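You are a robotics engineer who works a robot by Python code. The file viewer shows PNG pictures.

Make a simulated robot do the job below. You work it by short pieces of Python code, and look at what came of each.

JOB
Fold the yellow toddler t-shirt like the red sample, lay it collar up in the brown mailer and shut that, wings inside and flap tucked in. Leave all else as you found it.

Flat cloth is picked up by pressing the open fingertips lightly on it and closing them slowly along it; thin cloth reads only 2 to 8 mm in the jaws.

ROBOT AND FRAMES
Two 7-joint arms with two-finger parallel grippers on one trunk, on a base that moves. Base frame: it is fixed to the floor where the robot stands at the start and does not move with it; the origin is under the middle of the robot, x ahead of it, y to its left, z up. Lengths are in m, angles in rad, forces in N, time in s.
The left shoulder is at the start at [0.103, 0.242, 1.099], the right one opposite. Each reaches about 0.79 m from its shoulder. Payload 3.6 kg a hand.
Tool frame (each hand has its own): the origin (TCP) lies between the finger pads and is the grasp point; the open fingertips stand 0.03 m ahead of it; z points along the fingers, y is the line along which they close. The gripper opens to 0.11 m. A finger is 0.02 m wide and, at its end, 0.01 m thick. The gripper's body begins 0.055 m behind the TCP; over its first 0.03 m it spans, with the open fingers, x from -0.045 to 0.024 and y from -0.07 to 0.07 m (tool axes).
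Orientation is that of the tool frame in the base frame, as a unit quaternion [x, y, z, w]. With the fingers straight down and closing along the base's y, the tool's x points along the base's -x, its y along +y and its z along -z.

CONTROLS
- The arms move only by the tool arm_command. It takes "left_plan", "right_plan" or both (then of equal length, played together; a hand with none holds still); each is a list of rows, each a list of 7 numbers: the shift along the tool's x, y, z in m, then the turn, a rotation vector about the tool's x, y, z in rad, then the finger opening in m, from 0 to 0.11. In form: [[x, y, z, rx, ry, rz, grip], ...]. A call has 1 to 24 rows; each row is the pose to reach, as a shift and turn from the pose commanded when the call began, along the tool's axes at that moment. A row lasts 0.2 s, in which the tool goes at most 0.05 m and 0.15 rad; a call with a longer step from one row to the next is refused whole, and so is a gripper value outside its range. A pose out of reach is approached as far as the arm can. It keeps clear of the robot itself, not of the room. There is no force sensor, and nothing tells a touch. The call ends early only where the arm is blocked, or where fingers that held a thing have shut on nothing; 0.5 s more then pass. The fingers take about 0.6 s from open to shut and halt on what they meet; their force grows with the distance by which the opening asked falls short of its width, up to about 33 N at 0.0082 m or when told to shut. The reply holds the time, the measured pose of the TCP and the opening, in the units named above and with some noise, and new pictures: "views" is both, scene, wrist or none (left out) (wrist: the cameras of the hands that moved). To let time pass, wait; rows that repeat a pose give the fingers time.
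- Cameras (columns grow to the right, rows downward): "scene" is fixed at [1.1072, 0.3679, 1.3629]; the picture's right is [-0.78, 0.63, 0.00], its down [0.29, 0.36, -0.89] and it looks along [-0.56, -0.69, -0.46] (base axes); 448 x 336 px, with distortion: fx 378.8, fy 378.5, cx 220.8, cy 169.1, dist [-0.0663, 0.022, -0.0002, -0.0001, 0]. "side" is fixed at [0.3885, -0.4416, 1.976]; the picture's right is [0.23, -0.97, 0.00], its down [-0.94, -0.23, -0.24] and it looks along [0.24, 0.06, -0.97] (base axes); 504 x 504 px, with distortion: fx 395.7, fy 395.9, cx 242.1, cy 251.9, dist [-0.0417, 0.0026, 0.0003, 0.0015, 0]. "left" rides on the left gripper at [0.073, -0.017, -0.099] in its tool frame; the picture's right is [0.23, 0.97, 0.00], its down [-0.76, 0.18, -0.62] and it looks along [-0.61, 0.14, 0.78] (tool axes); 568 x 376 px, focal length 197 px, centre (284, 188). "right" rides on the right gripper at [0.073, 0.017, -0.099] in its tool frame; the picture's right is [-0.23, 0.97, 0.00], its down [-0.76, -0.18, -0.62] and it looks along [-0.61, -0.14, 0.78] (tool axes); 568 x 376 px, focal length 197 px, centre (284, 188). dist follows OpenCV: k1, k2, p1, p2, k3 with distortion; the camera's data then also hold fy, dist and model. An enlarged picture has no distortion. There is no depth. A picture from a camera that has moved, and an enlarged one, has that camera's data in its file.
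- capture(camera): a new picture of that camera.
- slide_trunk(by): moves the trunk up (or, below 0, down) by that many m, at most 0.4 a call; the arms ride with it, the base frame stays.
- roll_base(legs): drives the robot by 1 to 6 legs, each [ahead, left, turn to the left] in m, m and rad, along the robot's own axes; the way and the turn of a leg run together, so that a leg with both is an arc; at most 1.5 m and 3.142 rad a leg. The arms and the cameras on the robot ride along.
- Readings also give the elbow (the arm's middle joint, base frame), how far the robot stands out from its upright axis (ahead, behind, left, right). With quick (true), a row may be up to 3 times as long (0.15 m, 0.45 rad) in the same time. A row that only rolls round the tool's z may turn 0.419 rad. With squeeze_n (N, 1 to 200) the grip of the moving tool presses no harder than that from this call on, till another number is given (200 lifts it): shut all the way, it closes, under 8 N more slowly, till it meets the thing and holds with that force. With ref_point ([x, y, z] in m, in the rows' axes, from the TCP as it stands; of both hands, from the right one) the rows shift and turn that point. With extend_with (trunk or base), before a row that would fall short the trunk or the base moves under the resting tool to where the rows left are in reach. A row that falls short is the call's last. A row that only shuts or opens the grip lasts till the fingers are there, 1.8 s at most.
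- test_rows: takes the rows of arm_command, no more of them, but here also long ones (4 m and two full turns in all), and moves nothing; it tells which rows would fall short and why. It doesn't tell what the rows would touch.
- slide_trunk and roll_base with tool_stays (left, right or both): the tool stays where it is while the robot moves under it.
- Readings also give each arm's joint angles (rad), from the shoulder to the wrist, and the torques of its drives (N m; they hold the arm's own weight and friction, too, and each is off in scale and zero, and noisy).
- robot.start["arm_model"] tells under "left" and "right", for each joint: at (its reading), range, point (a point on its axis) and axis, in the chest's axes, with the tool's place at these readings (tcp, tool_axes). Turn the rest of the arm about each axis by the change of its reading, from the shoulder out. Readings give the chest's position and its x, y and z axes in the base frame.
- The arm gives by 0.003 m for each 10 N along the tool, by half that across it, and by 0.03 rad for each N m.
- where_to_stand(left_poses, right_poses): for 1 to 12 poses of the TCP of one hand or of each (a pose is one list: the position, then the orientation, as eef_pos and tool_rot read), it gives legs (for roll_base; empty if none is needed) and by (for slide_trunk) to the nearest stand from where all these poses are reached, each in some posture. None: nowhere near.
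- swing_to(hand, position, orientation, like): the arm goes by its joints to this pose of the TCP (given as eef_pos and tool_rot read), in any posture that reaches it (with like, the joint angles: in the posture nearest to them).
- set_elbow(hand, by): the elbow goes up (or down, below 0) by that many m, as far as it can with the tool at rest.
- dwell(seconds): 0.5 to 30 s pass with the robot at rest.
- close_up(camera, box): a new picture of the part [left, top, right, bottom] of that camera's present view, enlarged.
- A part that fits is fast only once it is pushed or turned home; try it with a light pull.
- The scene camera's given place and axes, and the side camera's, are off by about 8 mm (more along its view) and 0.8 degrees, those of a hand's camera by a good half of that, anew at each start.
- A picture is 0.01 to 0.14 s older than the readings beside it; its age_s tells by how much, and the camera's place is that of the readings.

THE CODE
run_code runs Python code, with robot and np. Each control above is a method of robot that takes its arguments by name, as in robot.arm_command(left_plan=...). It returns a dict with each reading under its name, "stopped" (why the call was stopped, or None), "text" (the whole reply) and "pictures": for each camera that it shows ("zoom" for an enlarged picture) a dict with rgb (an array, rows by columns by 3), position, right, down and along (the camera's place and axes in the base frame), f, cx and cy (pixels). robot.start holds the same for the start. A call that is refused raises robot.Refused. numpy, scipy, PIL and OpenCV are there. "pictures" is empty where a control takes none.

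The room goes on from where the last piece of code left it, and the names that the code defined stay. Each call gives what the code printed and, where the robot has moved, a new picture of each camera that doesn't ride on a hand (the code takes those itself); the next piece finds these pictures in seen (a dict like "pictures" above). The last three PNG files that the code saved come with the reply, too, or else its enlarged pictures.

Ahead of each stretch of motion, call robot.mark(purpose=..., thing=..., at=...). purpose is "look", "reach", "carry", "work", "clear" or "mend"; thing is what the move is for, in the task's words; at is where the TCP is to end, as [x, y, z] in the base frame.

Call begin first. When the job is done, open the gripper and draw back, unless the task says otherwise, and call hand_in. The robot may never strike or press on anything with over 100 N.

Request:
begin()

```text
The code runs in /workdir/runs/start0.
t: 0.0
left_eef_pos: [0.4094, 0.0383, 0.971]
left_tool_rot: [-0.002, 1.0, 0.003, 0.0]
left_opening: 0.11
left_joint angles: [2.208, 0.347, -1.78, 2.002, 2.382, -1.634, 2.073]
left_joint torques: [12.25, 0.51, 6.89, -2.56, 0.12, 0.08, 0.07]
left_elbow: [0.3841, 0.321, 1.212]
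right_eef_pos: [0.1849, -0.5881, 0.9734]
right_tool_rot: [0.0, 1.0, 0.003, 0.002]
right_opening: 0.11
right_joint angles: [1.803, 0.387, 1.353, 2.047, 0.679, 2.22, -0.093]
right_joint torques: [8.02, -0.04, -6.5, -0.46, -0.09, 0.01, -0.08]
right_elbow: [0.381, -0.3862, 1.1049]
trunk travel left (down, up): [-0.217, 0.546]
robot x, y, heading: [0.0029, 0.0032, -0.001]
stands out: [0.47, 0.27, 0.38, 0.66]
chest position: [0.0842, -0.0001, 1.1033]
chest axes: [[0.9726, 0.0, -0.2327], [0.0, 1.0, 0.0002], [0.2327, -0.0002, 0.9726]]
at 0 s; pictures: scene, side
```

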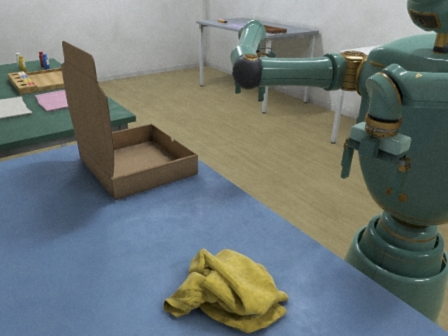

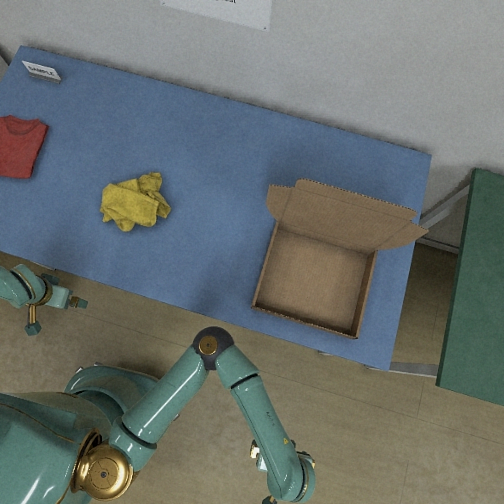

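```python
import os, json
print(os.getcwd(), os.listdir('.'))
print({k:(v if k not in('pictures',) else list(v)) for k,v in robot.start.items() if k!='text'})
from PIL import Image
def save(p,name,scale=1):
    im=Image.fromarray(p['rgb'].astype(np.uint8))
    if scale!=1: im=im.resize((int(im.width*scale),int(im.height*scale)),Image.LANCZOS)
    im.save(name)
for k,v in robot.start['pictures'].items():
    print(k,{a:b for a,b in v.items() if a!='rgb'})
r=robot.close_up(camera='side',box=[0,30,200,250]); save(r['pictures']['zoom'],'a.png'); print({a:b for a,b in r['pictures']['zoom'].items() if a!='rgb'}, r['pictures']['zoom']['rgb'].shape)
r=robot.close_up(camera='side',box=[235,160,435,360]); save(r['pictures']['zoom'],'b.png')
r=robot.close_up(camera='scene',box=[40,30,220,210]); save(r['pictures']['zoom'],'c.png')
```

```text
/workdir/runs/start0 ['now.json', '.link', '.new', '.mark', '.shown', 'printed.txt', 'pics']
{'stopped': None, 't': 0.0, 'left_eef_pos': [0.4094, 0.0383, 0.971], 'left_tool_rot': [-0.002, 1.0, 0.003, 0.0], 'left_opening': 0.11, 'left_joint angles': [2.208, 0.347, -1.78, 2.002, 2.382, -1.634, 2.073], 'left_joint torques': [12.25, 0.51, 6.89, -2.56, 0.12, 0.08, 0.07], 'left_elbow': [0.3841, 0.321, 1.212], 'right_eef_pos': [0.1849, -0.5881, 0.9734], 'right_tool_rot': [0.0, 1.0, 0.003, 0.002], 'right_opening': 0.11, 'right_joint angles': [1.803, 0.387, 1.353, 2.047, 0.679, 2.22, -0.093], 'right_joint torques': [8.02, -0.04, -6.5, -0.46, -0.09, 0.01, -0.08], 'right_elbow': [0.381, -0.3862, 1.1049], 'trunk travel left (down, up)': [-0.217, 0.546], 'robot x, y, heading': [0.0029, 0.0032, -0.001], 'stands out': [0.47, 0.27, 0.38, 0.66], 'chest position': [0.0842, -0.0001, 1.1033], 'chest axes': [[0.9726, 0.0, -0.2327], [0.0, 1.0, 0.0002], [0.2327, -0.0002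, 0.9726]], 'pictures': ['scene', 'right', 'left', 'side'], 'arm_model': {'left': {'at': [2.20837, 0.34715, -1.77971, 2.00259, 2.38255, -1.63293, 2.07328], 'range': [[-1.15192, 2.96706], [-0.40143, 2.56563], [-2.56563, 2.56563], [0.03491, 2.51327], [-2.86234, 2.86234], [-2.86234, 2.86234], [-3.00197, 3.00197]], 'point': [[0.0193, 0.1739, 0.0001], [0.0193, 0.2419, 0.0001], [0.09, 0.2738, 0.0525], [0.2664, 0.3213, 0.1758], [0.2947, 0.2289, 0.1721], [0.3024, 0.0374, 0.1318], [0.3152, 0.0377, 0.0784]], 'axis': [[0.0, -1.0, 0.0002], [-0.5957, 0.0002, 0.8032], [-0.7553, -0.3404, -0.5601], [0.5261, 0.1949, -0.8278], [-0.039, 0.9779, 0.2055], [-0.8563, 0.4118, 0.3117], [-0.2327, -0.0055, 0.9725]], 'slides': [False, False, False, False, False, False, False], 'tcp': [0.3466, 0.0385, -0.0529], 'tool_axes': [[-0.9725, -0.0032, -0.2327], [-0.0044, 1.0, 0.0045], [0.2327, 0.0055, -0.9725]]}, 'right': {'at': [1.80275, 0.38711, 1.35176, 2.04745, 0.67876, 2.21971, -0.0918], 'range': [[-1.15192, 2.96706], [-0.40143, 2.56563], [-2.56563, 2.56563], [0.03491, 2.51327], [-2.86234, 2.86234], [-2.86234, 2.86234], [-3.00197, 3.00197]], 'point': [[0.0193, -0.1735, 0.0002], [0.0193, -0.2415, 0.0002], [0.1036, -0.2769, 0.0202], [0.2885, -0.3857, 0.0705], [0.2348, -0.4656, 0.079], [0.0827, -0.5889, 0.0819], [0.0958, -0.5885, 0.0285]], 'axis': [[0.0, -1.0, 0.0002], [0.2304, -0.0002, -0.9731], [0.9011, -0.3776, 0.2134], [0.145, -0.2013, -0.9687], [-0.7766, -0.6298, 0.0146], [0.0426, -0.8586, -0.5109], [0.2371, 0.0073, -0.9715]], 'slides': [False, False, False, False, False, False, False], 'tcp': [0.1278, -0.5876, -0.1027], 'tool_axes': [[-0.9715, 0.0003, -0.2371], [-0.0014, 1.0, 0.0072], [0.2371, 0.0073, -0.9715]]}}}
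scene {'position': array([1.1072, 0.3679, 1.3629]), 'right': array([-0.7756,  0.6312,  0.    ]), 'down': array([ 0.2909,  0.3574, -0.8875]), 'along': array([-0.5602, -0.6883, -0.4609]), 'f': 378.8, 'cx': 220.8, 'cy': 169.1, 'fy': 378.5, 'dist': array([-0.0663,  0.022 , -0.0002, -0.0001,  0.    ]), 'model': 'radial', 'age_s': 0.053}
right {'position': array([ 0.1116, -0.572 ,  1.0712]), 'right': array([0.2271, 0.9739, 0.0088]), 'down': array([ 0.7595, -0.1827,  0.6243]), 'along': array([ 0.6095, -0.1351, -0.7812]), 'f': 197.0, 'cx': 284.0, 'cy': 188.0, 'age_s': 0.047}
left {'position': array([0.3361, 0.0209, 1.0697]), 'right': array([-0.2311,  0.9729,  0.0064]), 'down': array([0.7618, 0.1768, 0.6233]), 'along': array([ 0.6053,  0.1489, -0.7819]), 'f': 197.0, 'cx': 284.0, 'cy': 188.0, 'age_s': 0.043}
side {'position': array([ 0.3885, -0.4416,  1.976 ]), 'right': array([ 0.2341, -0.9722,  0.    ]), 'down': array([-0.9428, -0.227 , -0.2442]), 'along': array([ 0.2374,  0.0572, -0.9697]), 'f': 395.7, 'cx': 242.1, 'cy': 251.9, 'fy': 395.9, 'dist': array([-0.0417,  0.0026,  0.0003,  0.0015,  0.    ]), 'model': 'radial', 'age_s': 0.043}
{'position': array([ 0.3885, -0.4416,  1.976 ]), 'right': array([ 0.2341, -0.9722,  0.    ]), 'down': array([-0.9428, -0.227 , -0.2442]), 'along': array([ 0.2374,  0.0572, -0.9697]), 'f': 877.6, 'cx': 576.3, 'cy': 508.1, 'age_s': 0.043} (504, 504, 3)
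at 0 s; pictures: a.png, b.png, c.png
```

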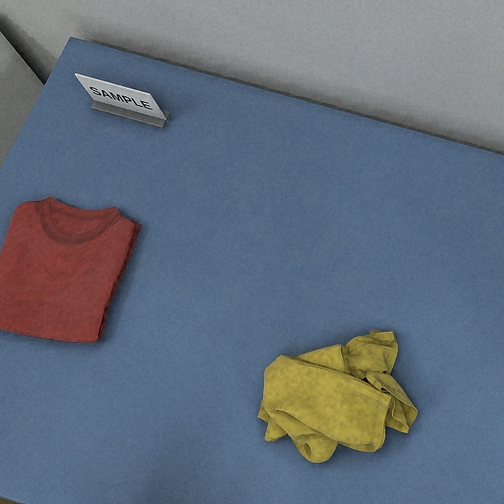

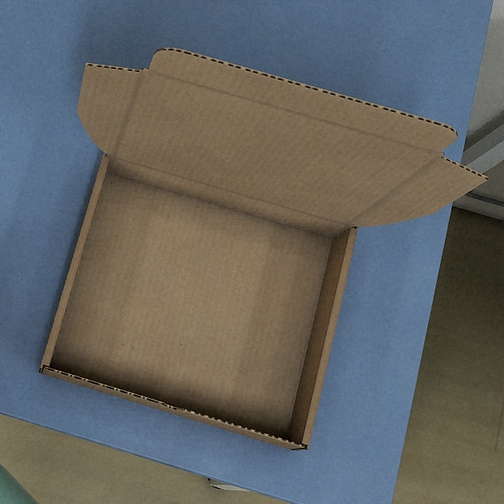

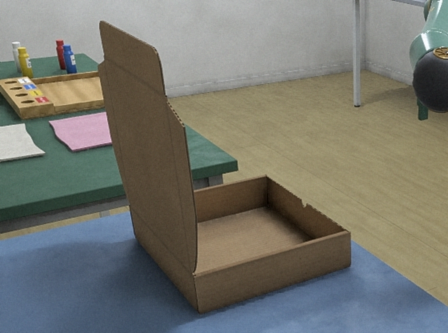

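```python
r=robot.capture(camera='left'); save(r['pictures']['left'],'a.png',2); pl0=r['pictures']['left']
r=robot.close_up(camera='side',box=[90,155,185,250]); save(r['pictures']['zoom'],'b.png',2); zs0=r['pictures']['zoom']
r=robot.close_up(camera='scene',box=[150,235,300,336]); save(r['pictures']['zoom'],'c.png',2); zc0=r['pictures']['zoom']
```

```text
at 0 s; pictures: a.png, b.png, c.png
```

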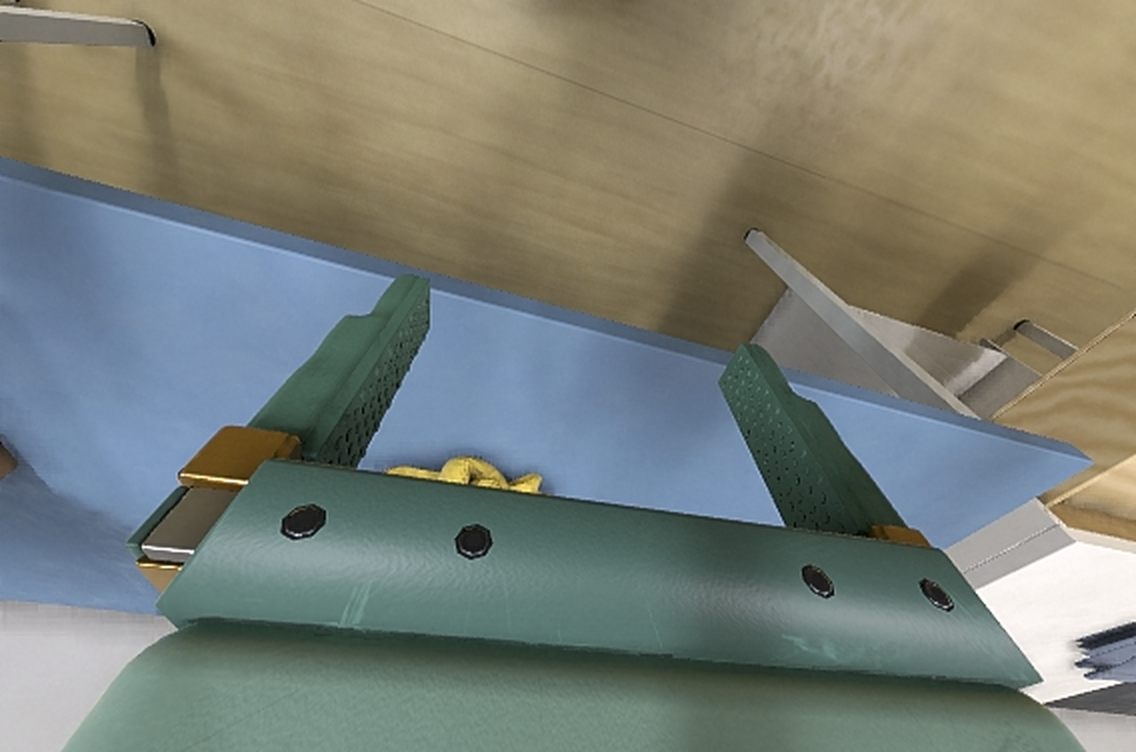

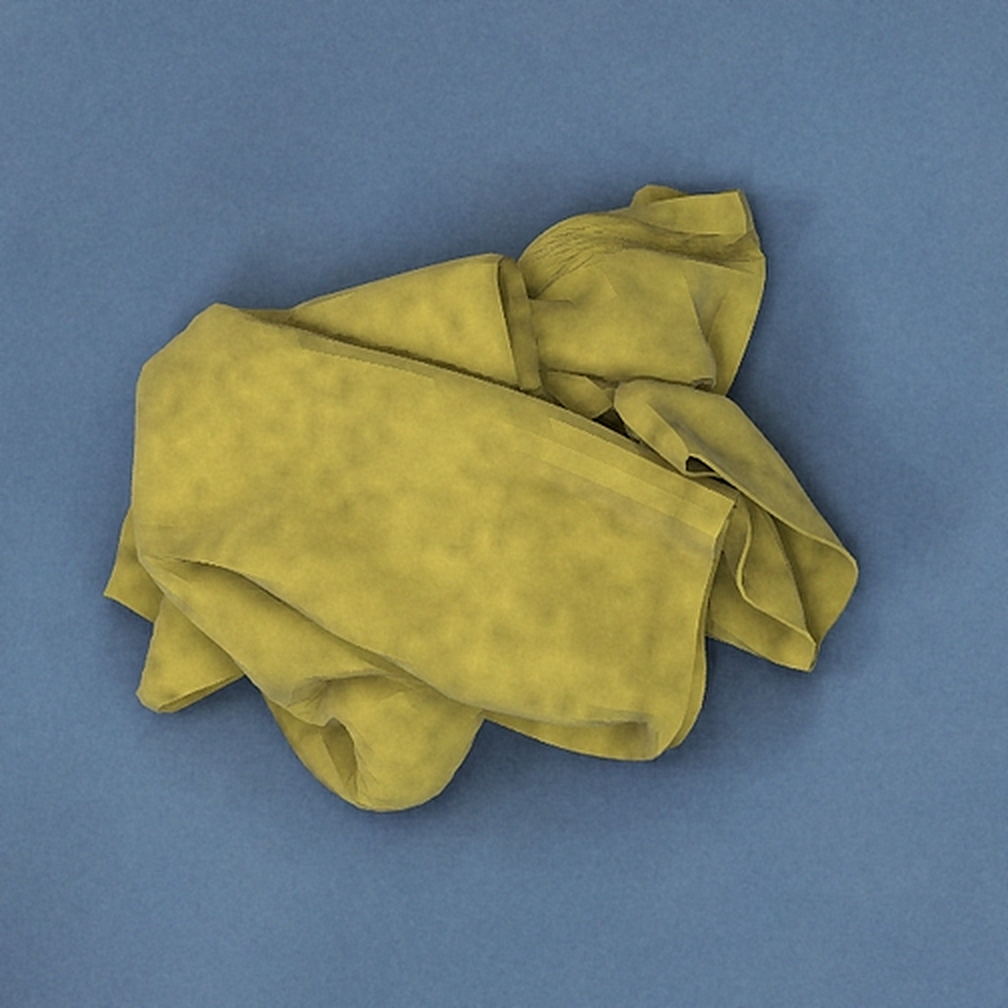

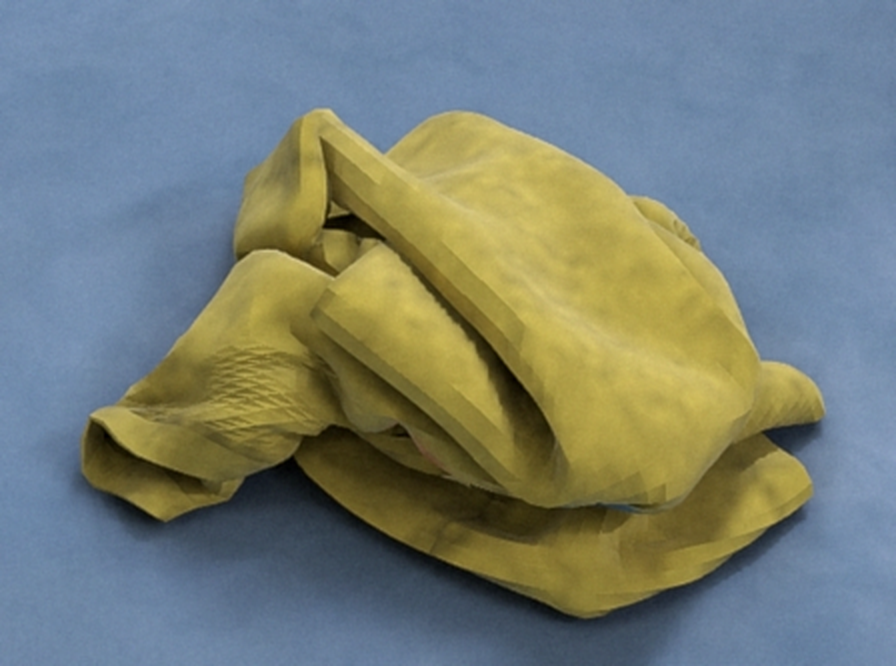

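```python
import cv2
from scipy.spatial.transform import Rotation as Rot
def ray(p,u,v):
    x=(u-p['cx'])/p['f']; y=(v-p['cy'])/p.get('fy',p['f'])
    if 'dist' in p and p['dist'] is not None:
        K=np.array([[p['f'],0,p['cx']],[0,p.get('fy',p['f']),p['cy']],[0,0,1.]])
        x,y=cv2.undistortPoints(np.array([[[u,v]]],float),K,np.array(p['dist'],float))[0,0]
    d=np.array(p['along'])+x*np.array(p['right'])+y*np.array(p['down'])
    return np.array(p['position'],float),d/np.linalg.norm(d)
def onz(p,u,v,z):
    o,d=ray(p,u,v); return o+d*(z-o[2])/d[2]
def proj(p,P):
    P=np.asarray(P,float); q=P-np.array(p['position'])
    z=q@np.array(p['along']); x=q@np.array(p['right'])/z; y=q@np.array(p['down'])/z
    if 'dist' in p and p['dist'] is not None:
        k1,k2,p1,p2,k3=p['dist']; r2=x*x+y*y; c=1+k1*r2+k2*r2*r2+k3*r2**3
        x,y=x*c+2*p1*x*y+p2*(r2+2*x*x), y*c+p1*(r2+2*y*y)+2*p2*x*y
    return np.stack([p['cx']+p['f']*x,p['cy']+p.get('fy',p['f'])*y],-1)
def tri(*obs):
    A=np.zeros((3,3));b=np.zeros(3);rs=[]
    for p,u,v in obs:
        o,d=ray(p,u,v);M=np.eye(3)-np.outer(d,d);A+=M;b+=M@o;rs.append((o,M))
    X=np.linalg.solve(A,b);return X.round(4),[round(float(np.linalg.norm(M@(X-o))),4) for o,M in rs]
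def zoom(cam,box,name=None,s=2):
    r=robot.close_up(camera=cam,box=[int(b) for b in box]); p=r['pictures']['zoom']
    if name: save(p,name,s)
    return p
z1=zoom('side',[0,100,90,190],'a.png')
z2=zoom('side',[245,255,375,345],'b.png')
z3=zoom('scene',[100,110,210,210],'c.png')
print(z1['rgb'].shape,z2['rgb'].shape,z3['rgb'].shape)
```

```text
(504, 504, 3) (504, 504, 3) (333, 448, 3)
at 0 s; pictures: a.png, b.png, c.png
```

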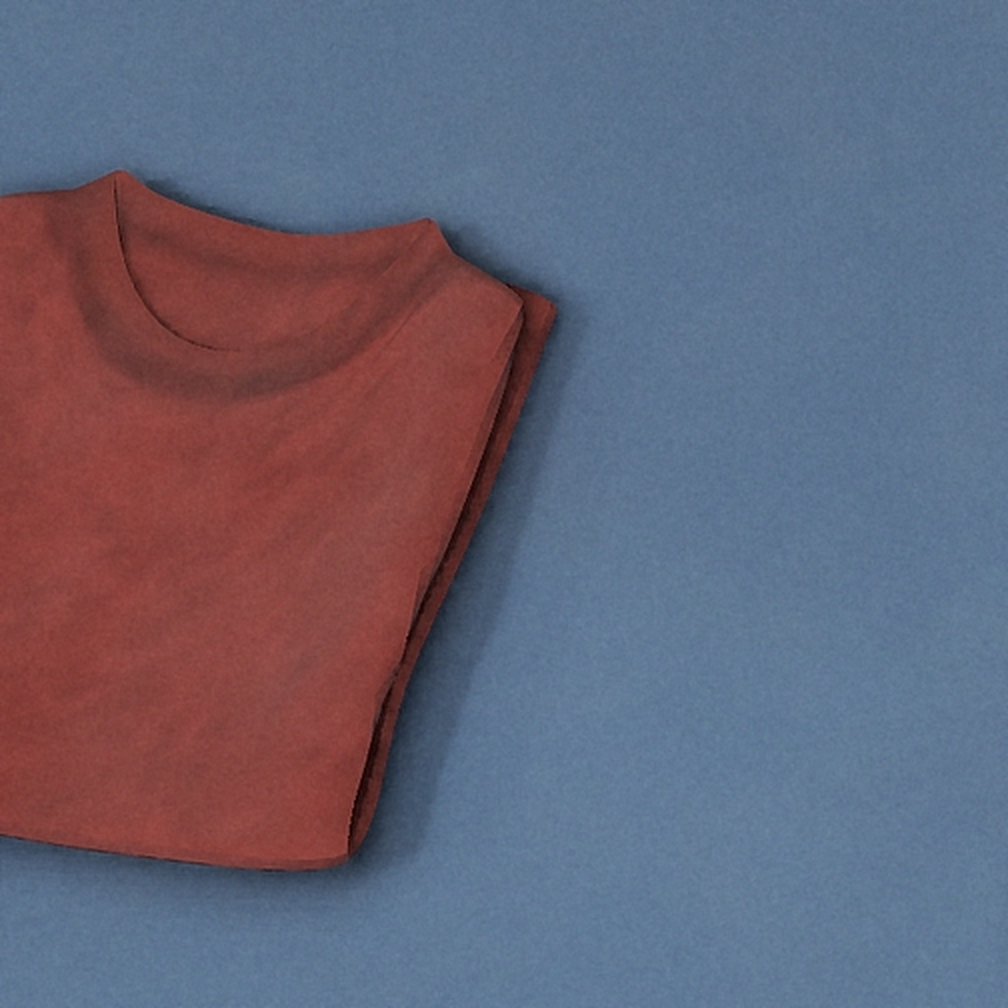

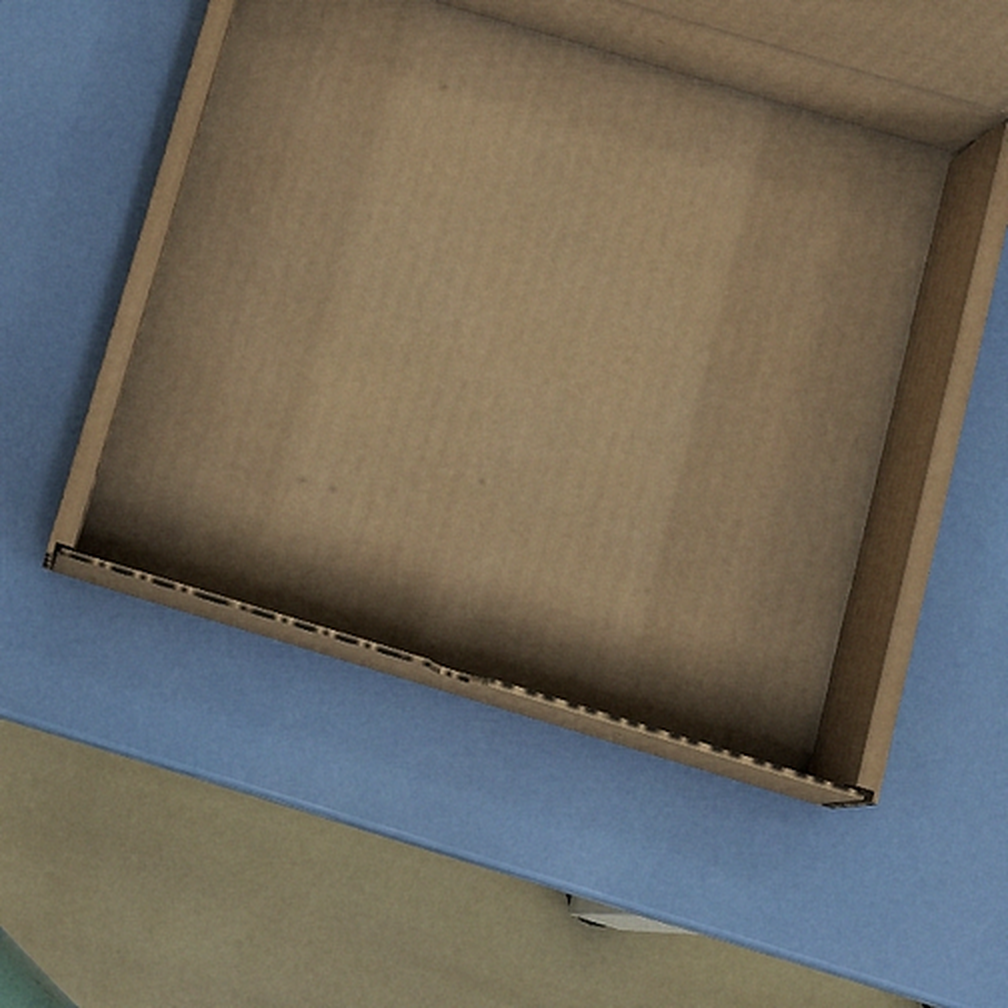

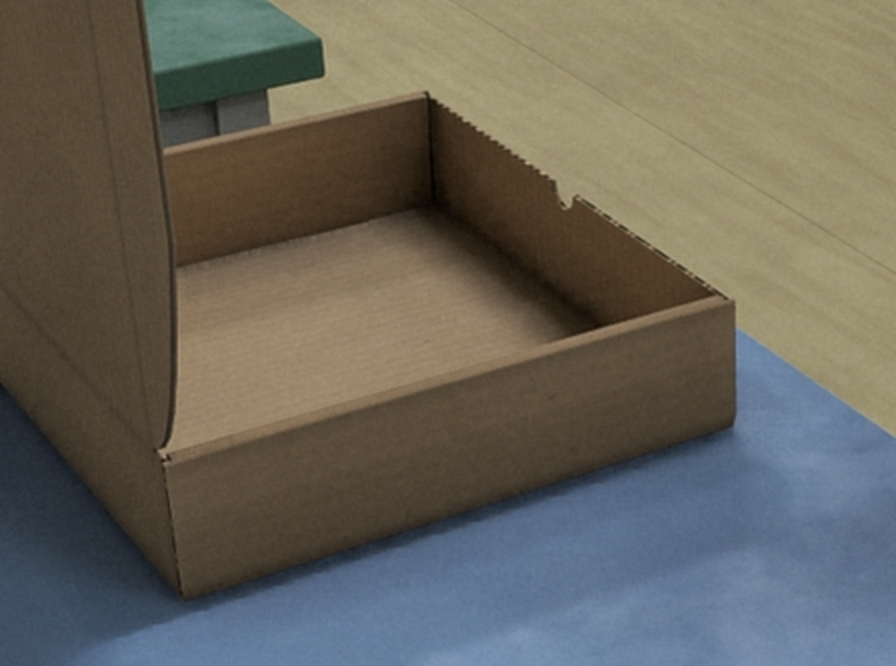

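```python
print('FL top',tri((z2,48/2,556/2),(z3,733/2,300/2)))
print('FR top',tri((z2,877/2,797/2),(z3,427/2,93/2)))
print('notch',tri((z2,462/2,679/2),(z3,566/2,208/2)))
print('FR inner bottom',tri((z2,815/2,765/2),(z3,433/2,205/2)))
z4=zoom('side',[255,170,355,270],'a.png')
z5=zoom('side',[335,170,435,270],'b.png')
z6=zoom('scene',[50,30,180,150],'c.png')
print(z6['rgb'].shape)
```

```text
FL top (array([ 0.5182, -0.4449,  0.8881]), [0.0111, 0.0111])
FR top (array([ 0.503 , -0.7421,  0.8942]), [0.0096, 0.0096])
notch (array([ 0.5105, -0.5965,  0.8793]), [0.0099, 0.0099])
FR inner bottom (array([ 0.5128, -0.7326,  0.8364]), [0.0074, 0.0074])
(333, 448, 3)
at 0 s; pictures: a.png, b.png, c.png
```

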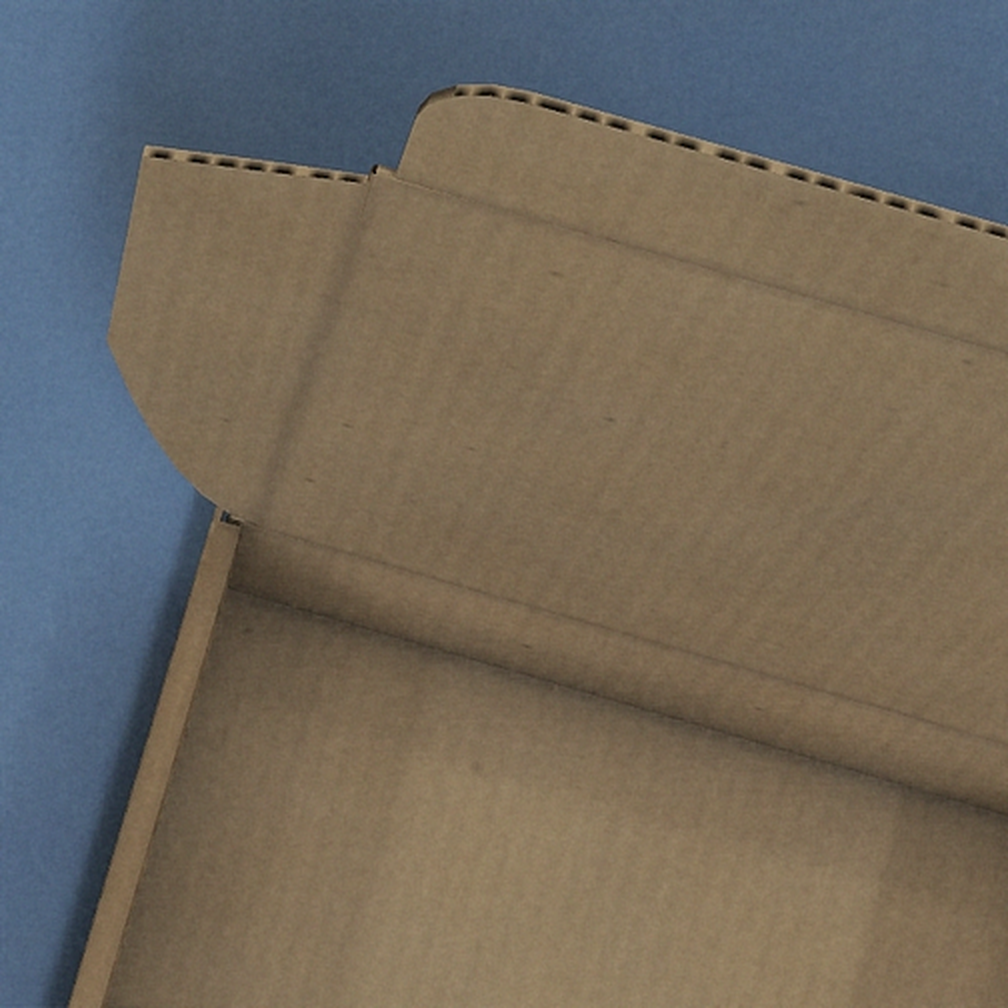

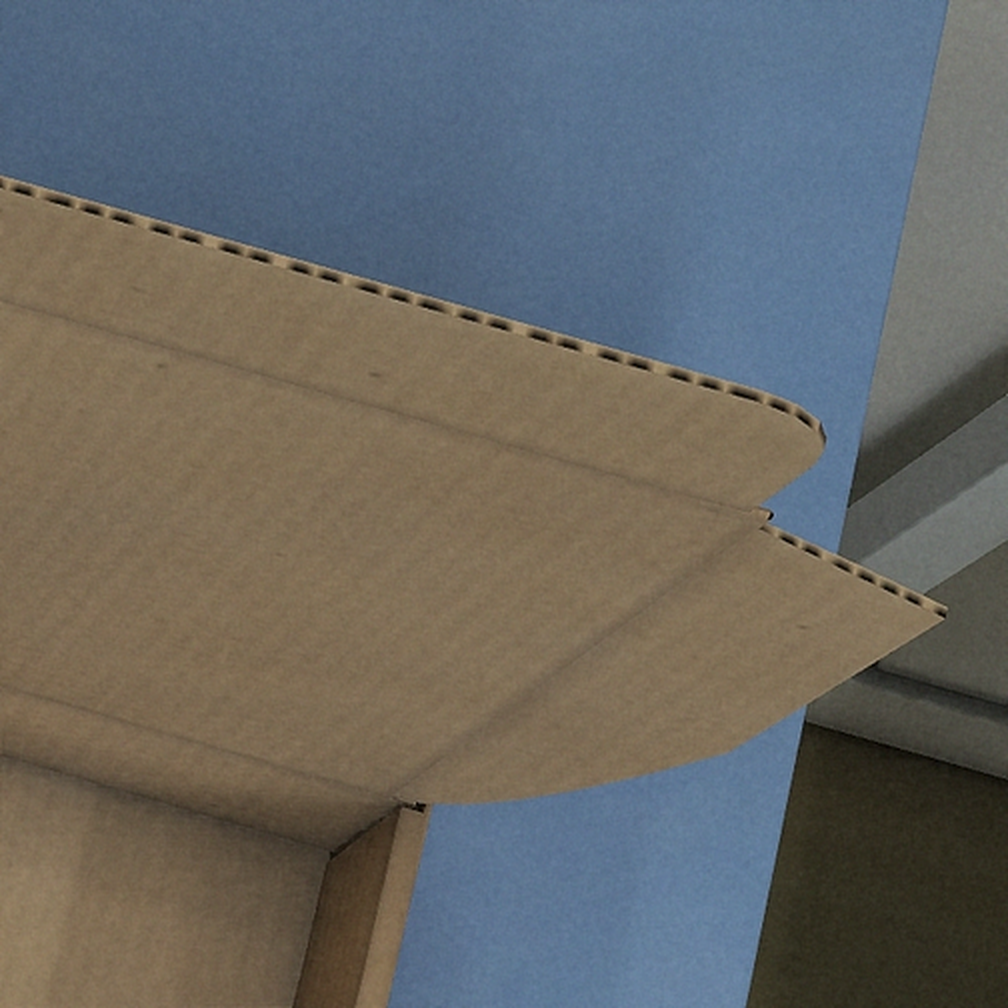

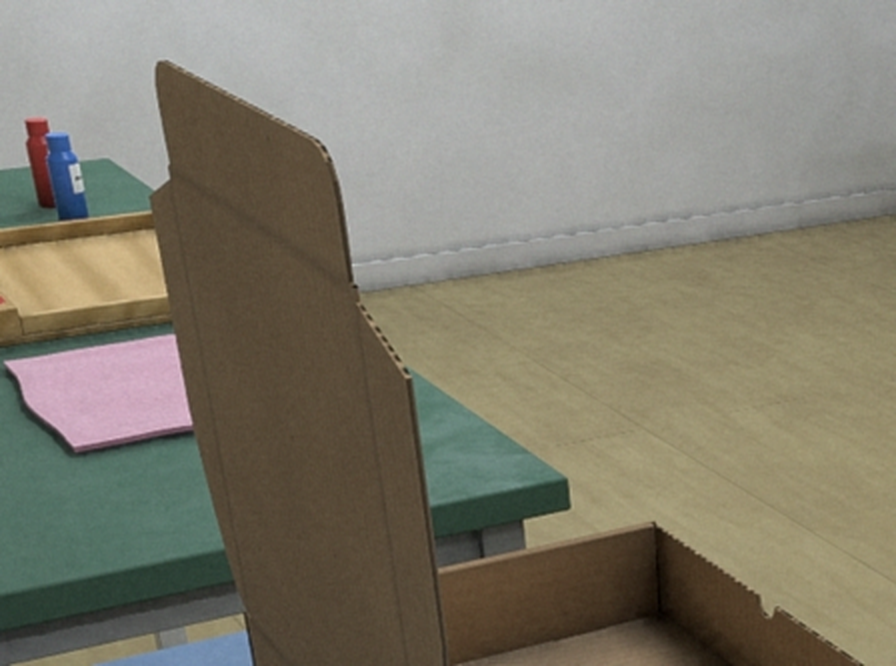

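```python
print('BL top',tri((z4,218/2,512/2),(z3,165/2,457/2)))
print('wing L tip',tri((z4,147/2,148/2),(z6,409/2,376/2)))
print('lid L corner',tri((z4,376/2,169/2),(z6,355/2,287/2)))
print('lid R corner',tri((z5,771/2,514/2),(z6,169/2,168/2)))
print('wing R tip',tri((z5,946/2,612/2),(z6,151/2,197/2)))
print('shirt hem corner',tri((zs0,735/2,500/2),(zc0,322/2,113/2)))
print('sleeve corner',tri((zs0,742/2,190/2),(zc0,92/2,414/2)))
print('corner',tri((zs0,105/2,595/2),(zc0,812/2,492/2)))
def topview(p,z,x0,x1,y0,y1,ppm=1500,grid=0.05):
    # image: up = +x, left = +y
    H=int((x1-x0)*ppm);W=int((y1-y0)*ppm)
    X=x1-(np.arange(H)+.5)/ppm; Y=y1-(np.arange(W)+.5)/ppm
    P=np.stack([np.repeat(X[:,None],W,1),np.repeat(Y[None],H,0),np.full((H,W),z)],-1)
    uv=proj(p,P).astype(np.float32)
    im=cv2.remap(p['rgb'].astype(np.uint8),uv[...,0],uv[...,1],cv2.INTER_CUBIC)
    if grid:
        ov=im.copy()
        for x in np.arange(np.ceil(x0/grid)*grid,x1,grid):
            r=int((x1-x)*ppm);cv2.line(ov,(0,r),(W,r),(255,255,255),1);cv2.putText(im,'%.2f'%x,(2,r-2),0,.4,(255,255,255),1);cv2.putText(ov,'%.2f'%x,(2,r-2),0,.4,(255,255,255),1)
        for y in np.arange(np.ceil(y0/grid)*grid,y1,grid):
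            c=int((y1-y)*ppm);cv2.line(ov,(c,0),(c,H),(255,255,255),1);cv2.putText(im,'%.2f'%y,(c+2,12),0,.4,(255,255,255),1);cv2.putText(ov,'%.2f'%y,(c+2,12),0,.4,(255,255,255),1)
        im=cv2.addWeighted(im,.75,ov,.25,0)
    return im
S0=robot.capture(camera='side')['pictures']['side'];C0=robot.capture(camera='scene')['pictures']['scene']
Image.fromarray(topview(S0,0.83,0.3,1.25,-0.95,0.6,800,0.1)).save('a.png')
Image.fromarray(topview(C0,0.83,0.3,1.25,-0.95,0.6,800,0.1)).save('b.png')
Image.fromarray(topview(pl0,0.83,0.3,1.25,-0.95,0.6,800,0.1)).save('c.png')
```

```text
BL top (array([ 0.7788, -0.4588,  0.8917]), [0.0121, 0.0121])
wing L tip (array([ 0.7814, -0.4195,  1.1168]), [0.0093, 0.0093])
lid L corner (array([ 0.7779, -0.4718,  1.1419]), [0.0098, 0.0098])
lid R corner (array([ 0.7602, -0.7483,  1.1454]), [0.0107, 0.0107])
wing R tip (array([ 0.7567, -0.7992,  1.1217]), [0.0111, 0.0111])
shirt hem corner (array([ 0.755 , -0.1059,  0.8771]), [0.0078, 0.0078])
sleeve corner (array([ 0.8655, -0.0701,  0.8411]), [0.0113, 0.0113])
corner (array([0.7028, 0.0784, 0.8231]), [0.0129, 0.0129])
at 0 s; pictures: a.png, b.png, c.png
```

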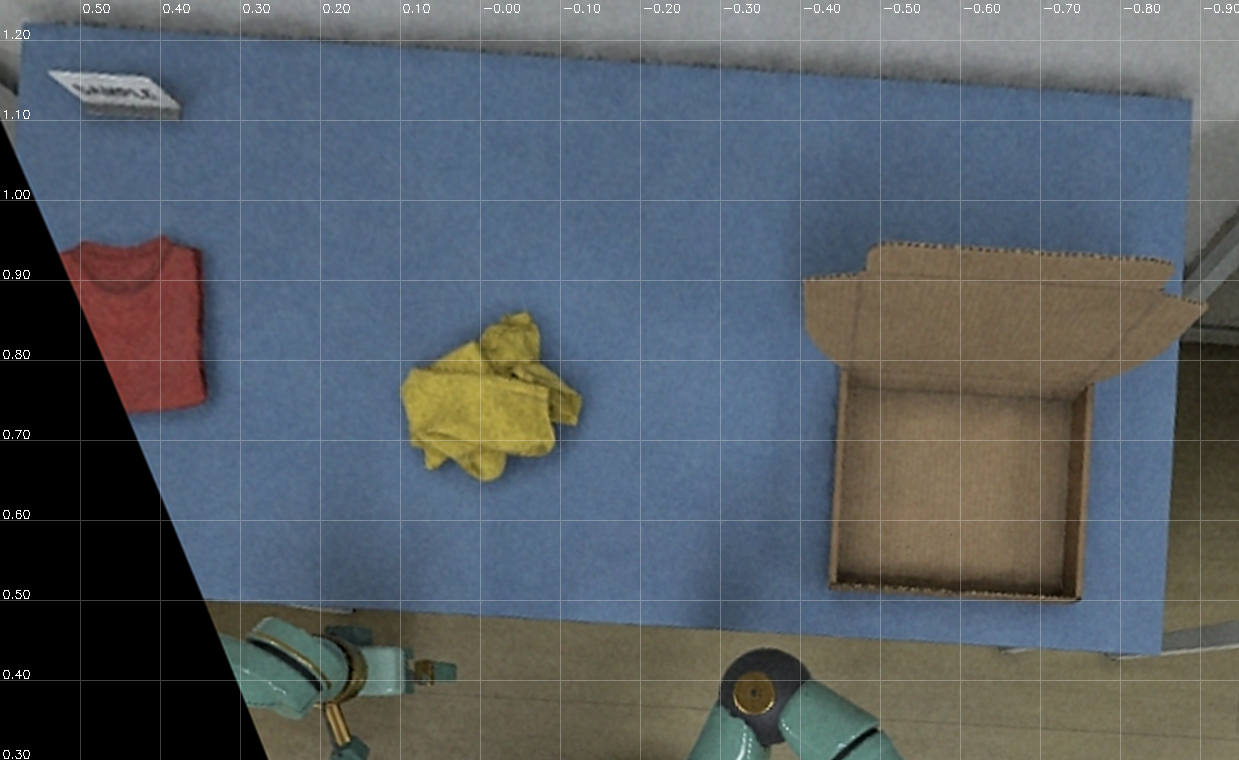

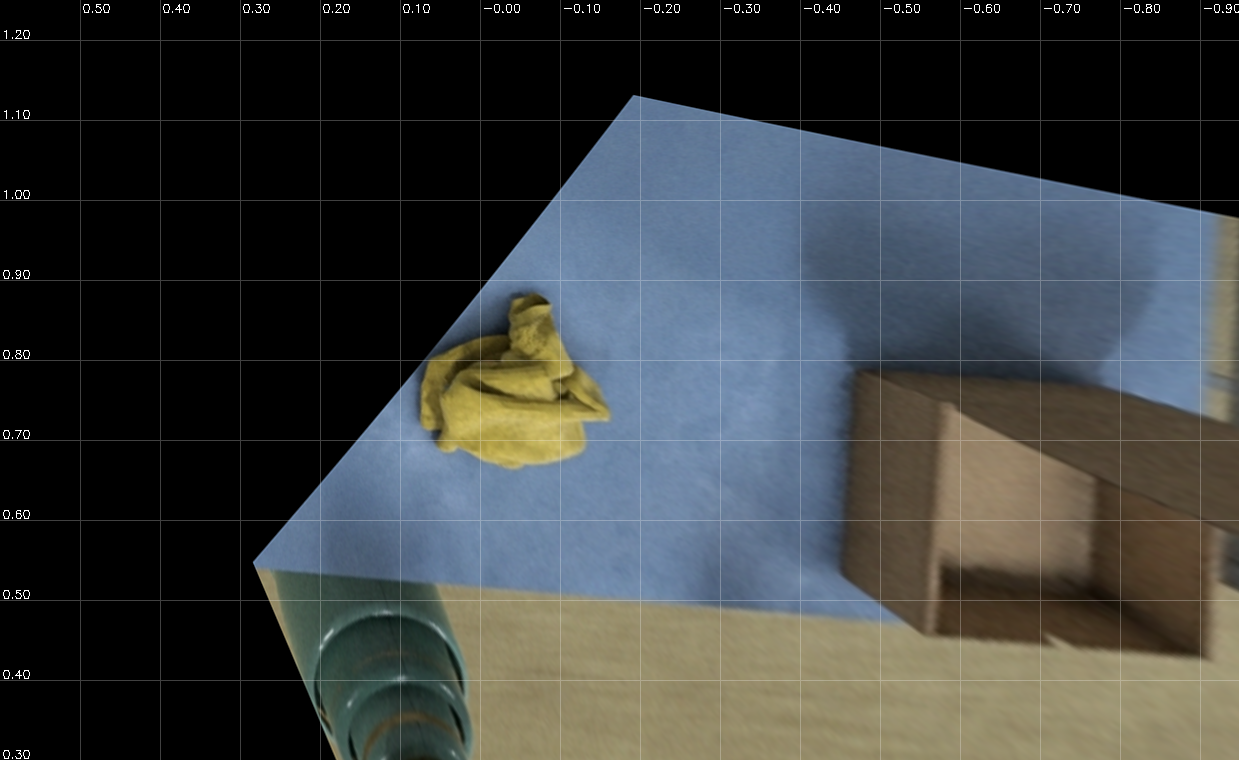

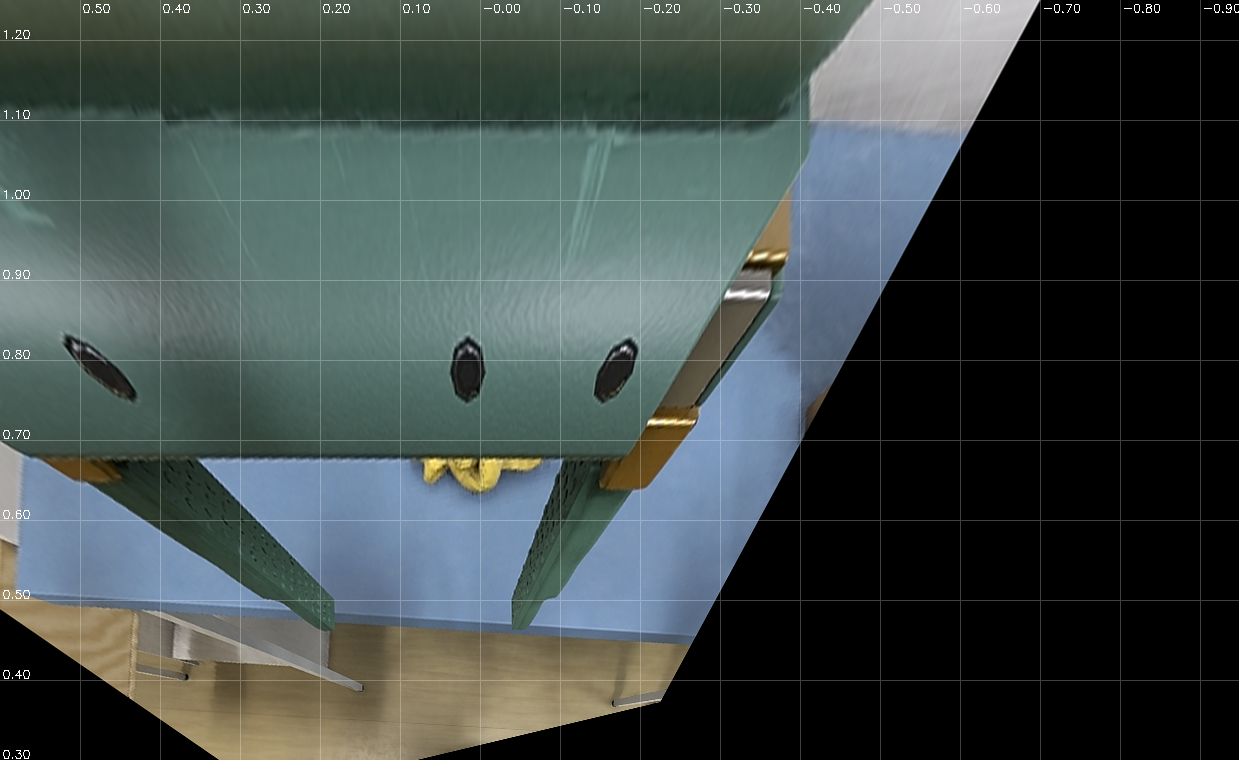

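```python
AM=robot.start['arm_model']
def fk_chest(side,q):
    m=AM[side];R=np.eye(3);t=np.zeros(3);pts=[];axs=[]
    for i in range(7):
        a=R@np.array(m['axis'][i]);a/=np.linalg.norm(a);p=R@np.array(m['point'][i])+t
        pts.append(p);axs.append(a)
        Ri=Rot.from_rotvec(a*(q[i]-m['at'][i])).as_matrix()
        R=Ri@R;t=Ri@(t-p)+p
    return R@np.array(m['tcp'])+t, R@np.array(m['tool_axes']).T, np.array(pts),np.array(axs)
def fk(side,q,st):
    C=np.array(st['chest axes']).T;c=np.array(st['chest position'])
    p,R,pts,axs=fk_chest(side,q);return C@p+c,C@R,pts@C.T+c,axs@C.T
st=robot.start
for s in('left','right'):
    p,R,pts,axs=fk(s,st[s+'_joint angles'],st);print(p.round(4),R.round(3),pts.round(3),sep='\n')
    print(np.linalg.norm(pts[3]-pts[1]),np.linalg.norm(pts[5]-pts[3]),np.linalg.norm(p-pts[5]))
za=zoom('scene',[300,0,448,336],'a.png')
zb=zoom('side',[0,250,254,504],'b.png')
pr0=robot.capture(camera='right')['pictures']['right'];save(pr0,'c.png',2)
for x in (0.6,0.7,0.8,0.9,1.0):
    print(x,robot.where_to_stand(left_poses=[[x,0.15,0.86,0,1,0,0]],right_poses=[[x,-0.15,0.86,0,1,0,0]])['text'])
```

```text
[0.4093 0.0386 0.9711]
[[-1.    -0.003  0.001]
 [-0.003  1.     0.007]
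 [-0.001  0.007 -1.   ]]
[[0.103 0.174 1.099]
 [0.103 0.242 1.099]
 [0.184 0.274 1.133]
 [0.384 0.321 1.212]
 [0.411 0.229 1.202]
 [0.409 0.037 1.161]
 [0.409 0.038 1.106]]
0.3134333767654879 0.28953818091179245 0.18992774209507207
[ 0.1849 -0.5876  0.9732]
[[-1.    -0.001  0.006]
 [-0.001  1.     0.008]
 [-0.006  0.009 -1.   ]]
[[ 0.103 -0.174  1.099]
 [ 0.103 -0.242  1.099]
 [ 0.19  -0.277  1.099]
 [ 0.381 -0.386  1.105]
 [ 0.331 -0.466  1.125]
 [ 0.184 -0.589  1.163]
 [ 0.184 -0.589  1.108]]
0.3133940635261615 0.2894377583990287 0.1900433397542463
0.6 legs: []
by: -0.1
0.7 legs: [[0.15, 0.0, 0.0]]
by: 0.0
0.8 legs: [[0.225, 0.0, 0.0]]
by: 0.0
0.9 legs: [[0.375, 0.0, 0.0]]
by: 0.1
1.0 legs: None
by: None
at 0 s; pictures: scene, side, a.png, b.png, c.png
```

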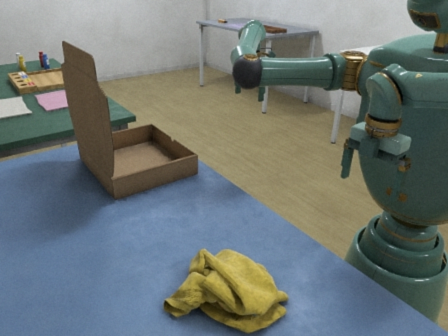

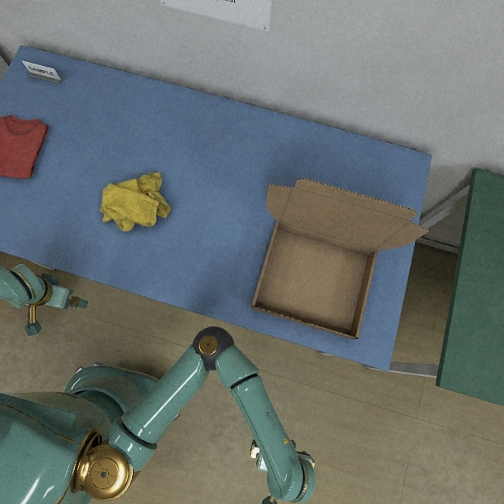

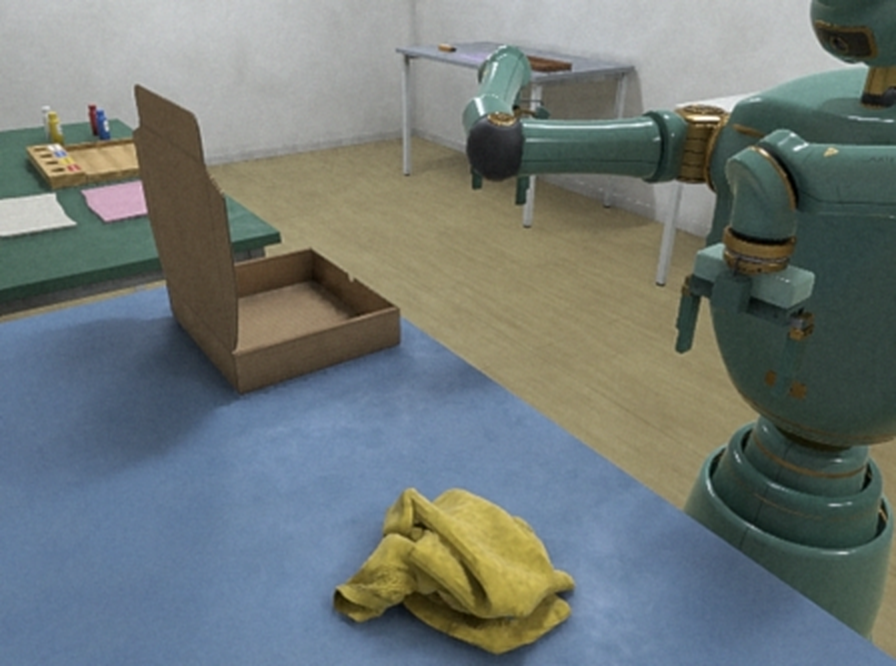

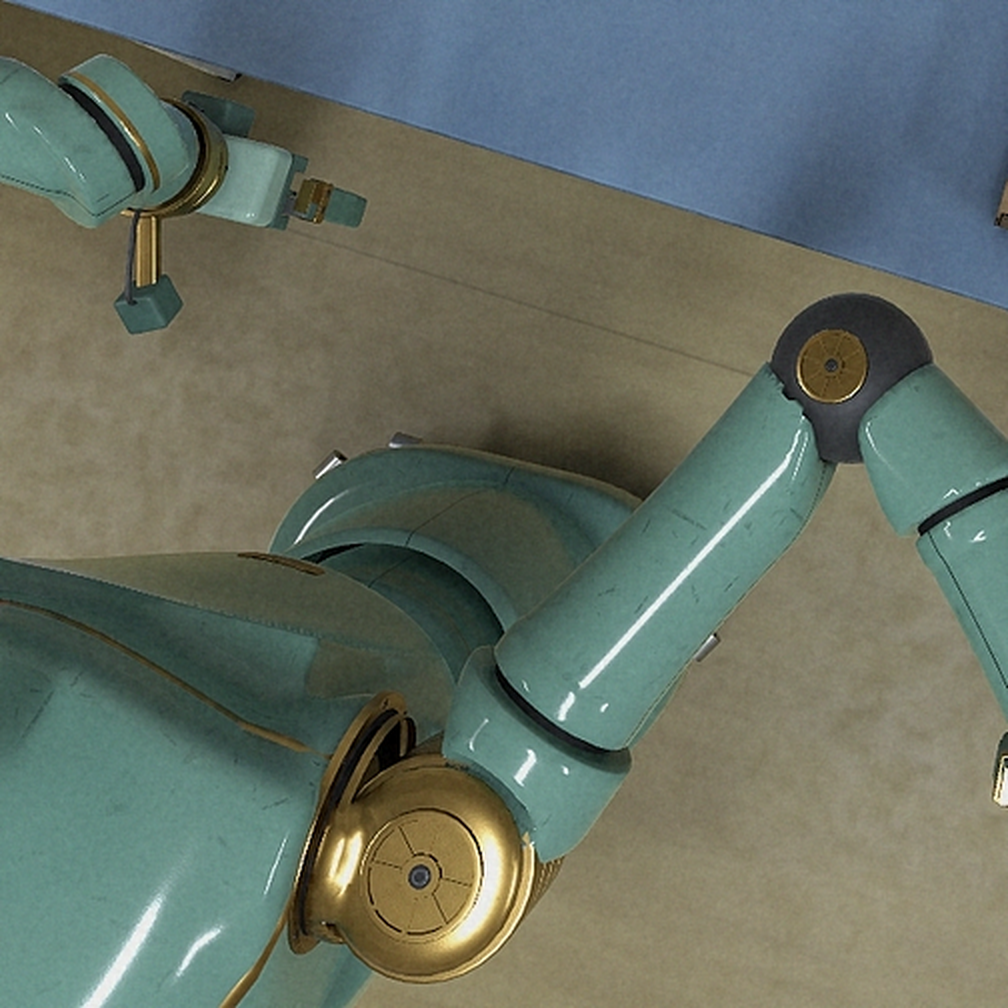

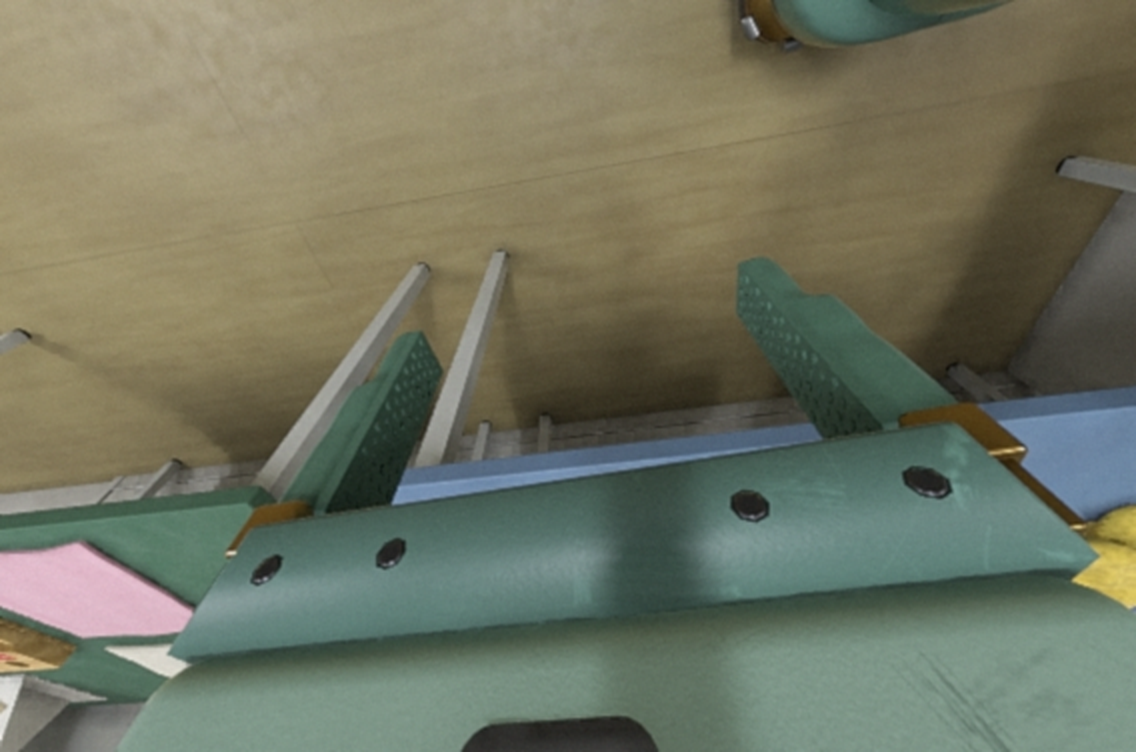

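```python
print('left cam legs',onz(pl0,750/2,233/2,0),onz(pl0,152/2,35/2,0),onz(pl0,1020/2,325/2,0))
print('grey corner',onz(pl0,788/2,290/2,0),onz(pl0,750/2,342/2,0),onz(pl0,1040/2,370/2,0))
print('right cam',onz(pr0,1062/2,165/2,0),onz(pr0,503/2,252/2,0),onz(pr0,422/2,265/2,0),onz(pr0,1012/2,372/2,0),onz(pr0,952/2,368/2,0))
print('wheel',onz(pr0,750/2,30/2,0.05),onz(pr0,790/2,45/2,0.05))
for uv in [(400,438),(330,463),(708,648),(500,447)]: print('base',onz(zb,uv[0]/2,uv[1]/2,0.05),onz(zb,uv[0]/2,uv[1]/2,0.2))
for z in (0.8,0.9,1.0,1.1): print('chest',onz(zb,270/2,553/2,z))
print('leg side',onz(zb,238/2,77/2,0))
z=zoom('left',[340,90,568,260],'a.png')
print(robot.test_rows(left_plan=[[-0.1,0,0,0,0,0,0.11]])['text'])
```

```text
left cam legs [0.57241378 0.58933488 0.        ] [ 0.48911512 -0.80977224  0.        ] [0.63824848 1.57451305 0.        ]
grey corner [0.69873355 0.78547051 0.        ] [0.892073   0.76987258 0.        ] [0.76856368 1.81124578 0.        ]
right cam [0.5844045  0.57613329 0.        ] [ 0.47591624 -0.83267381  0.        ] [ 0.45891916 -1.06782835  0.        ] [1.29312371 0.75628215 0.        ] [1.22387915 0.54352105 0.        ]
wheel [ 0.1481462  -0.20584845  0.05      ] [ 0.18964167 -0.1267414   0.05      ]
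base [0.17172447 0.21338788 0.05      ] [0.1886073  0.16237636 0.2       ]
base [0.123873   0.28686863 0.05      ] [0.14448258 0.23013431 0.2       ]
base [ 0.02943004 -0.21847993  0.05      ] [ 0.05739499 -0.23585688  0.2       ]
base [0.19025801 0.09122029 0.05      ] [0.20569741 0.04972338 0.2       ]
chest [0.15656347 0.02491026 0.8       ]
chest [ 0.17628597 -0.01475898  0.9       ]
chest [ 0.19600846 -0.05442822  1.        ]
chest [ 0.21573095 -0.09409746  1.1       ]
leg side [ 5.54965755e-01  5.88575471e-01 -2.22044605e-16]
every row is in reach
at 0 s; pictures: scene, side, a.png
```

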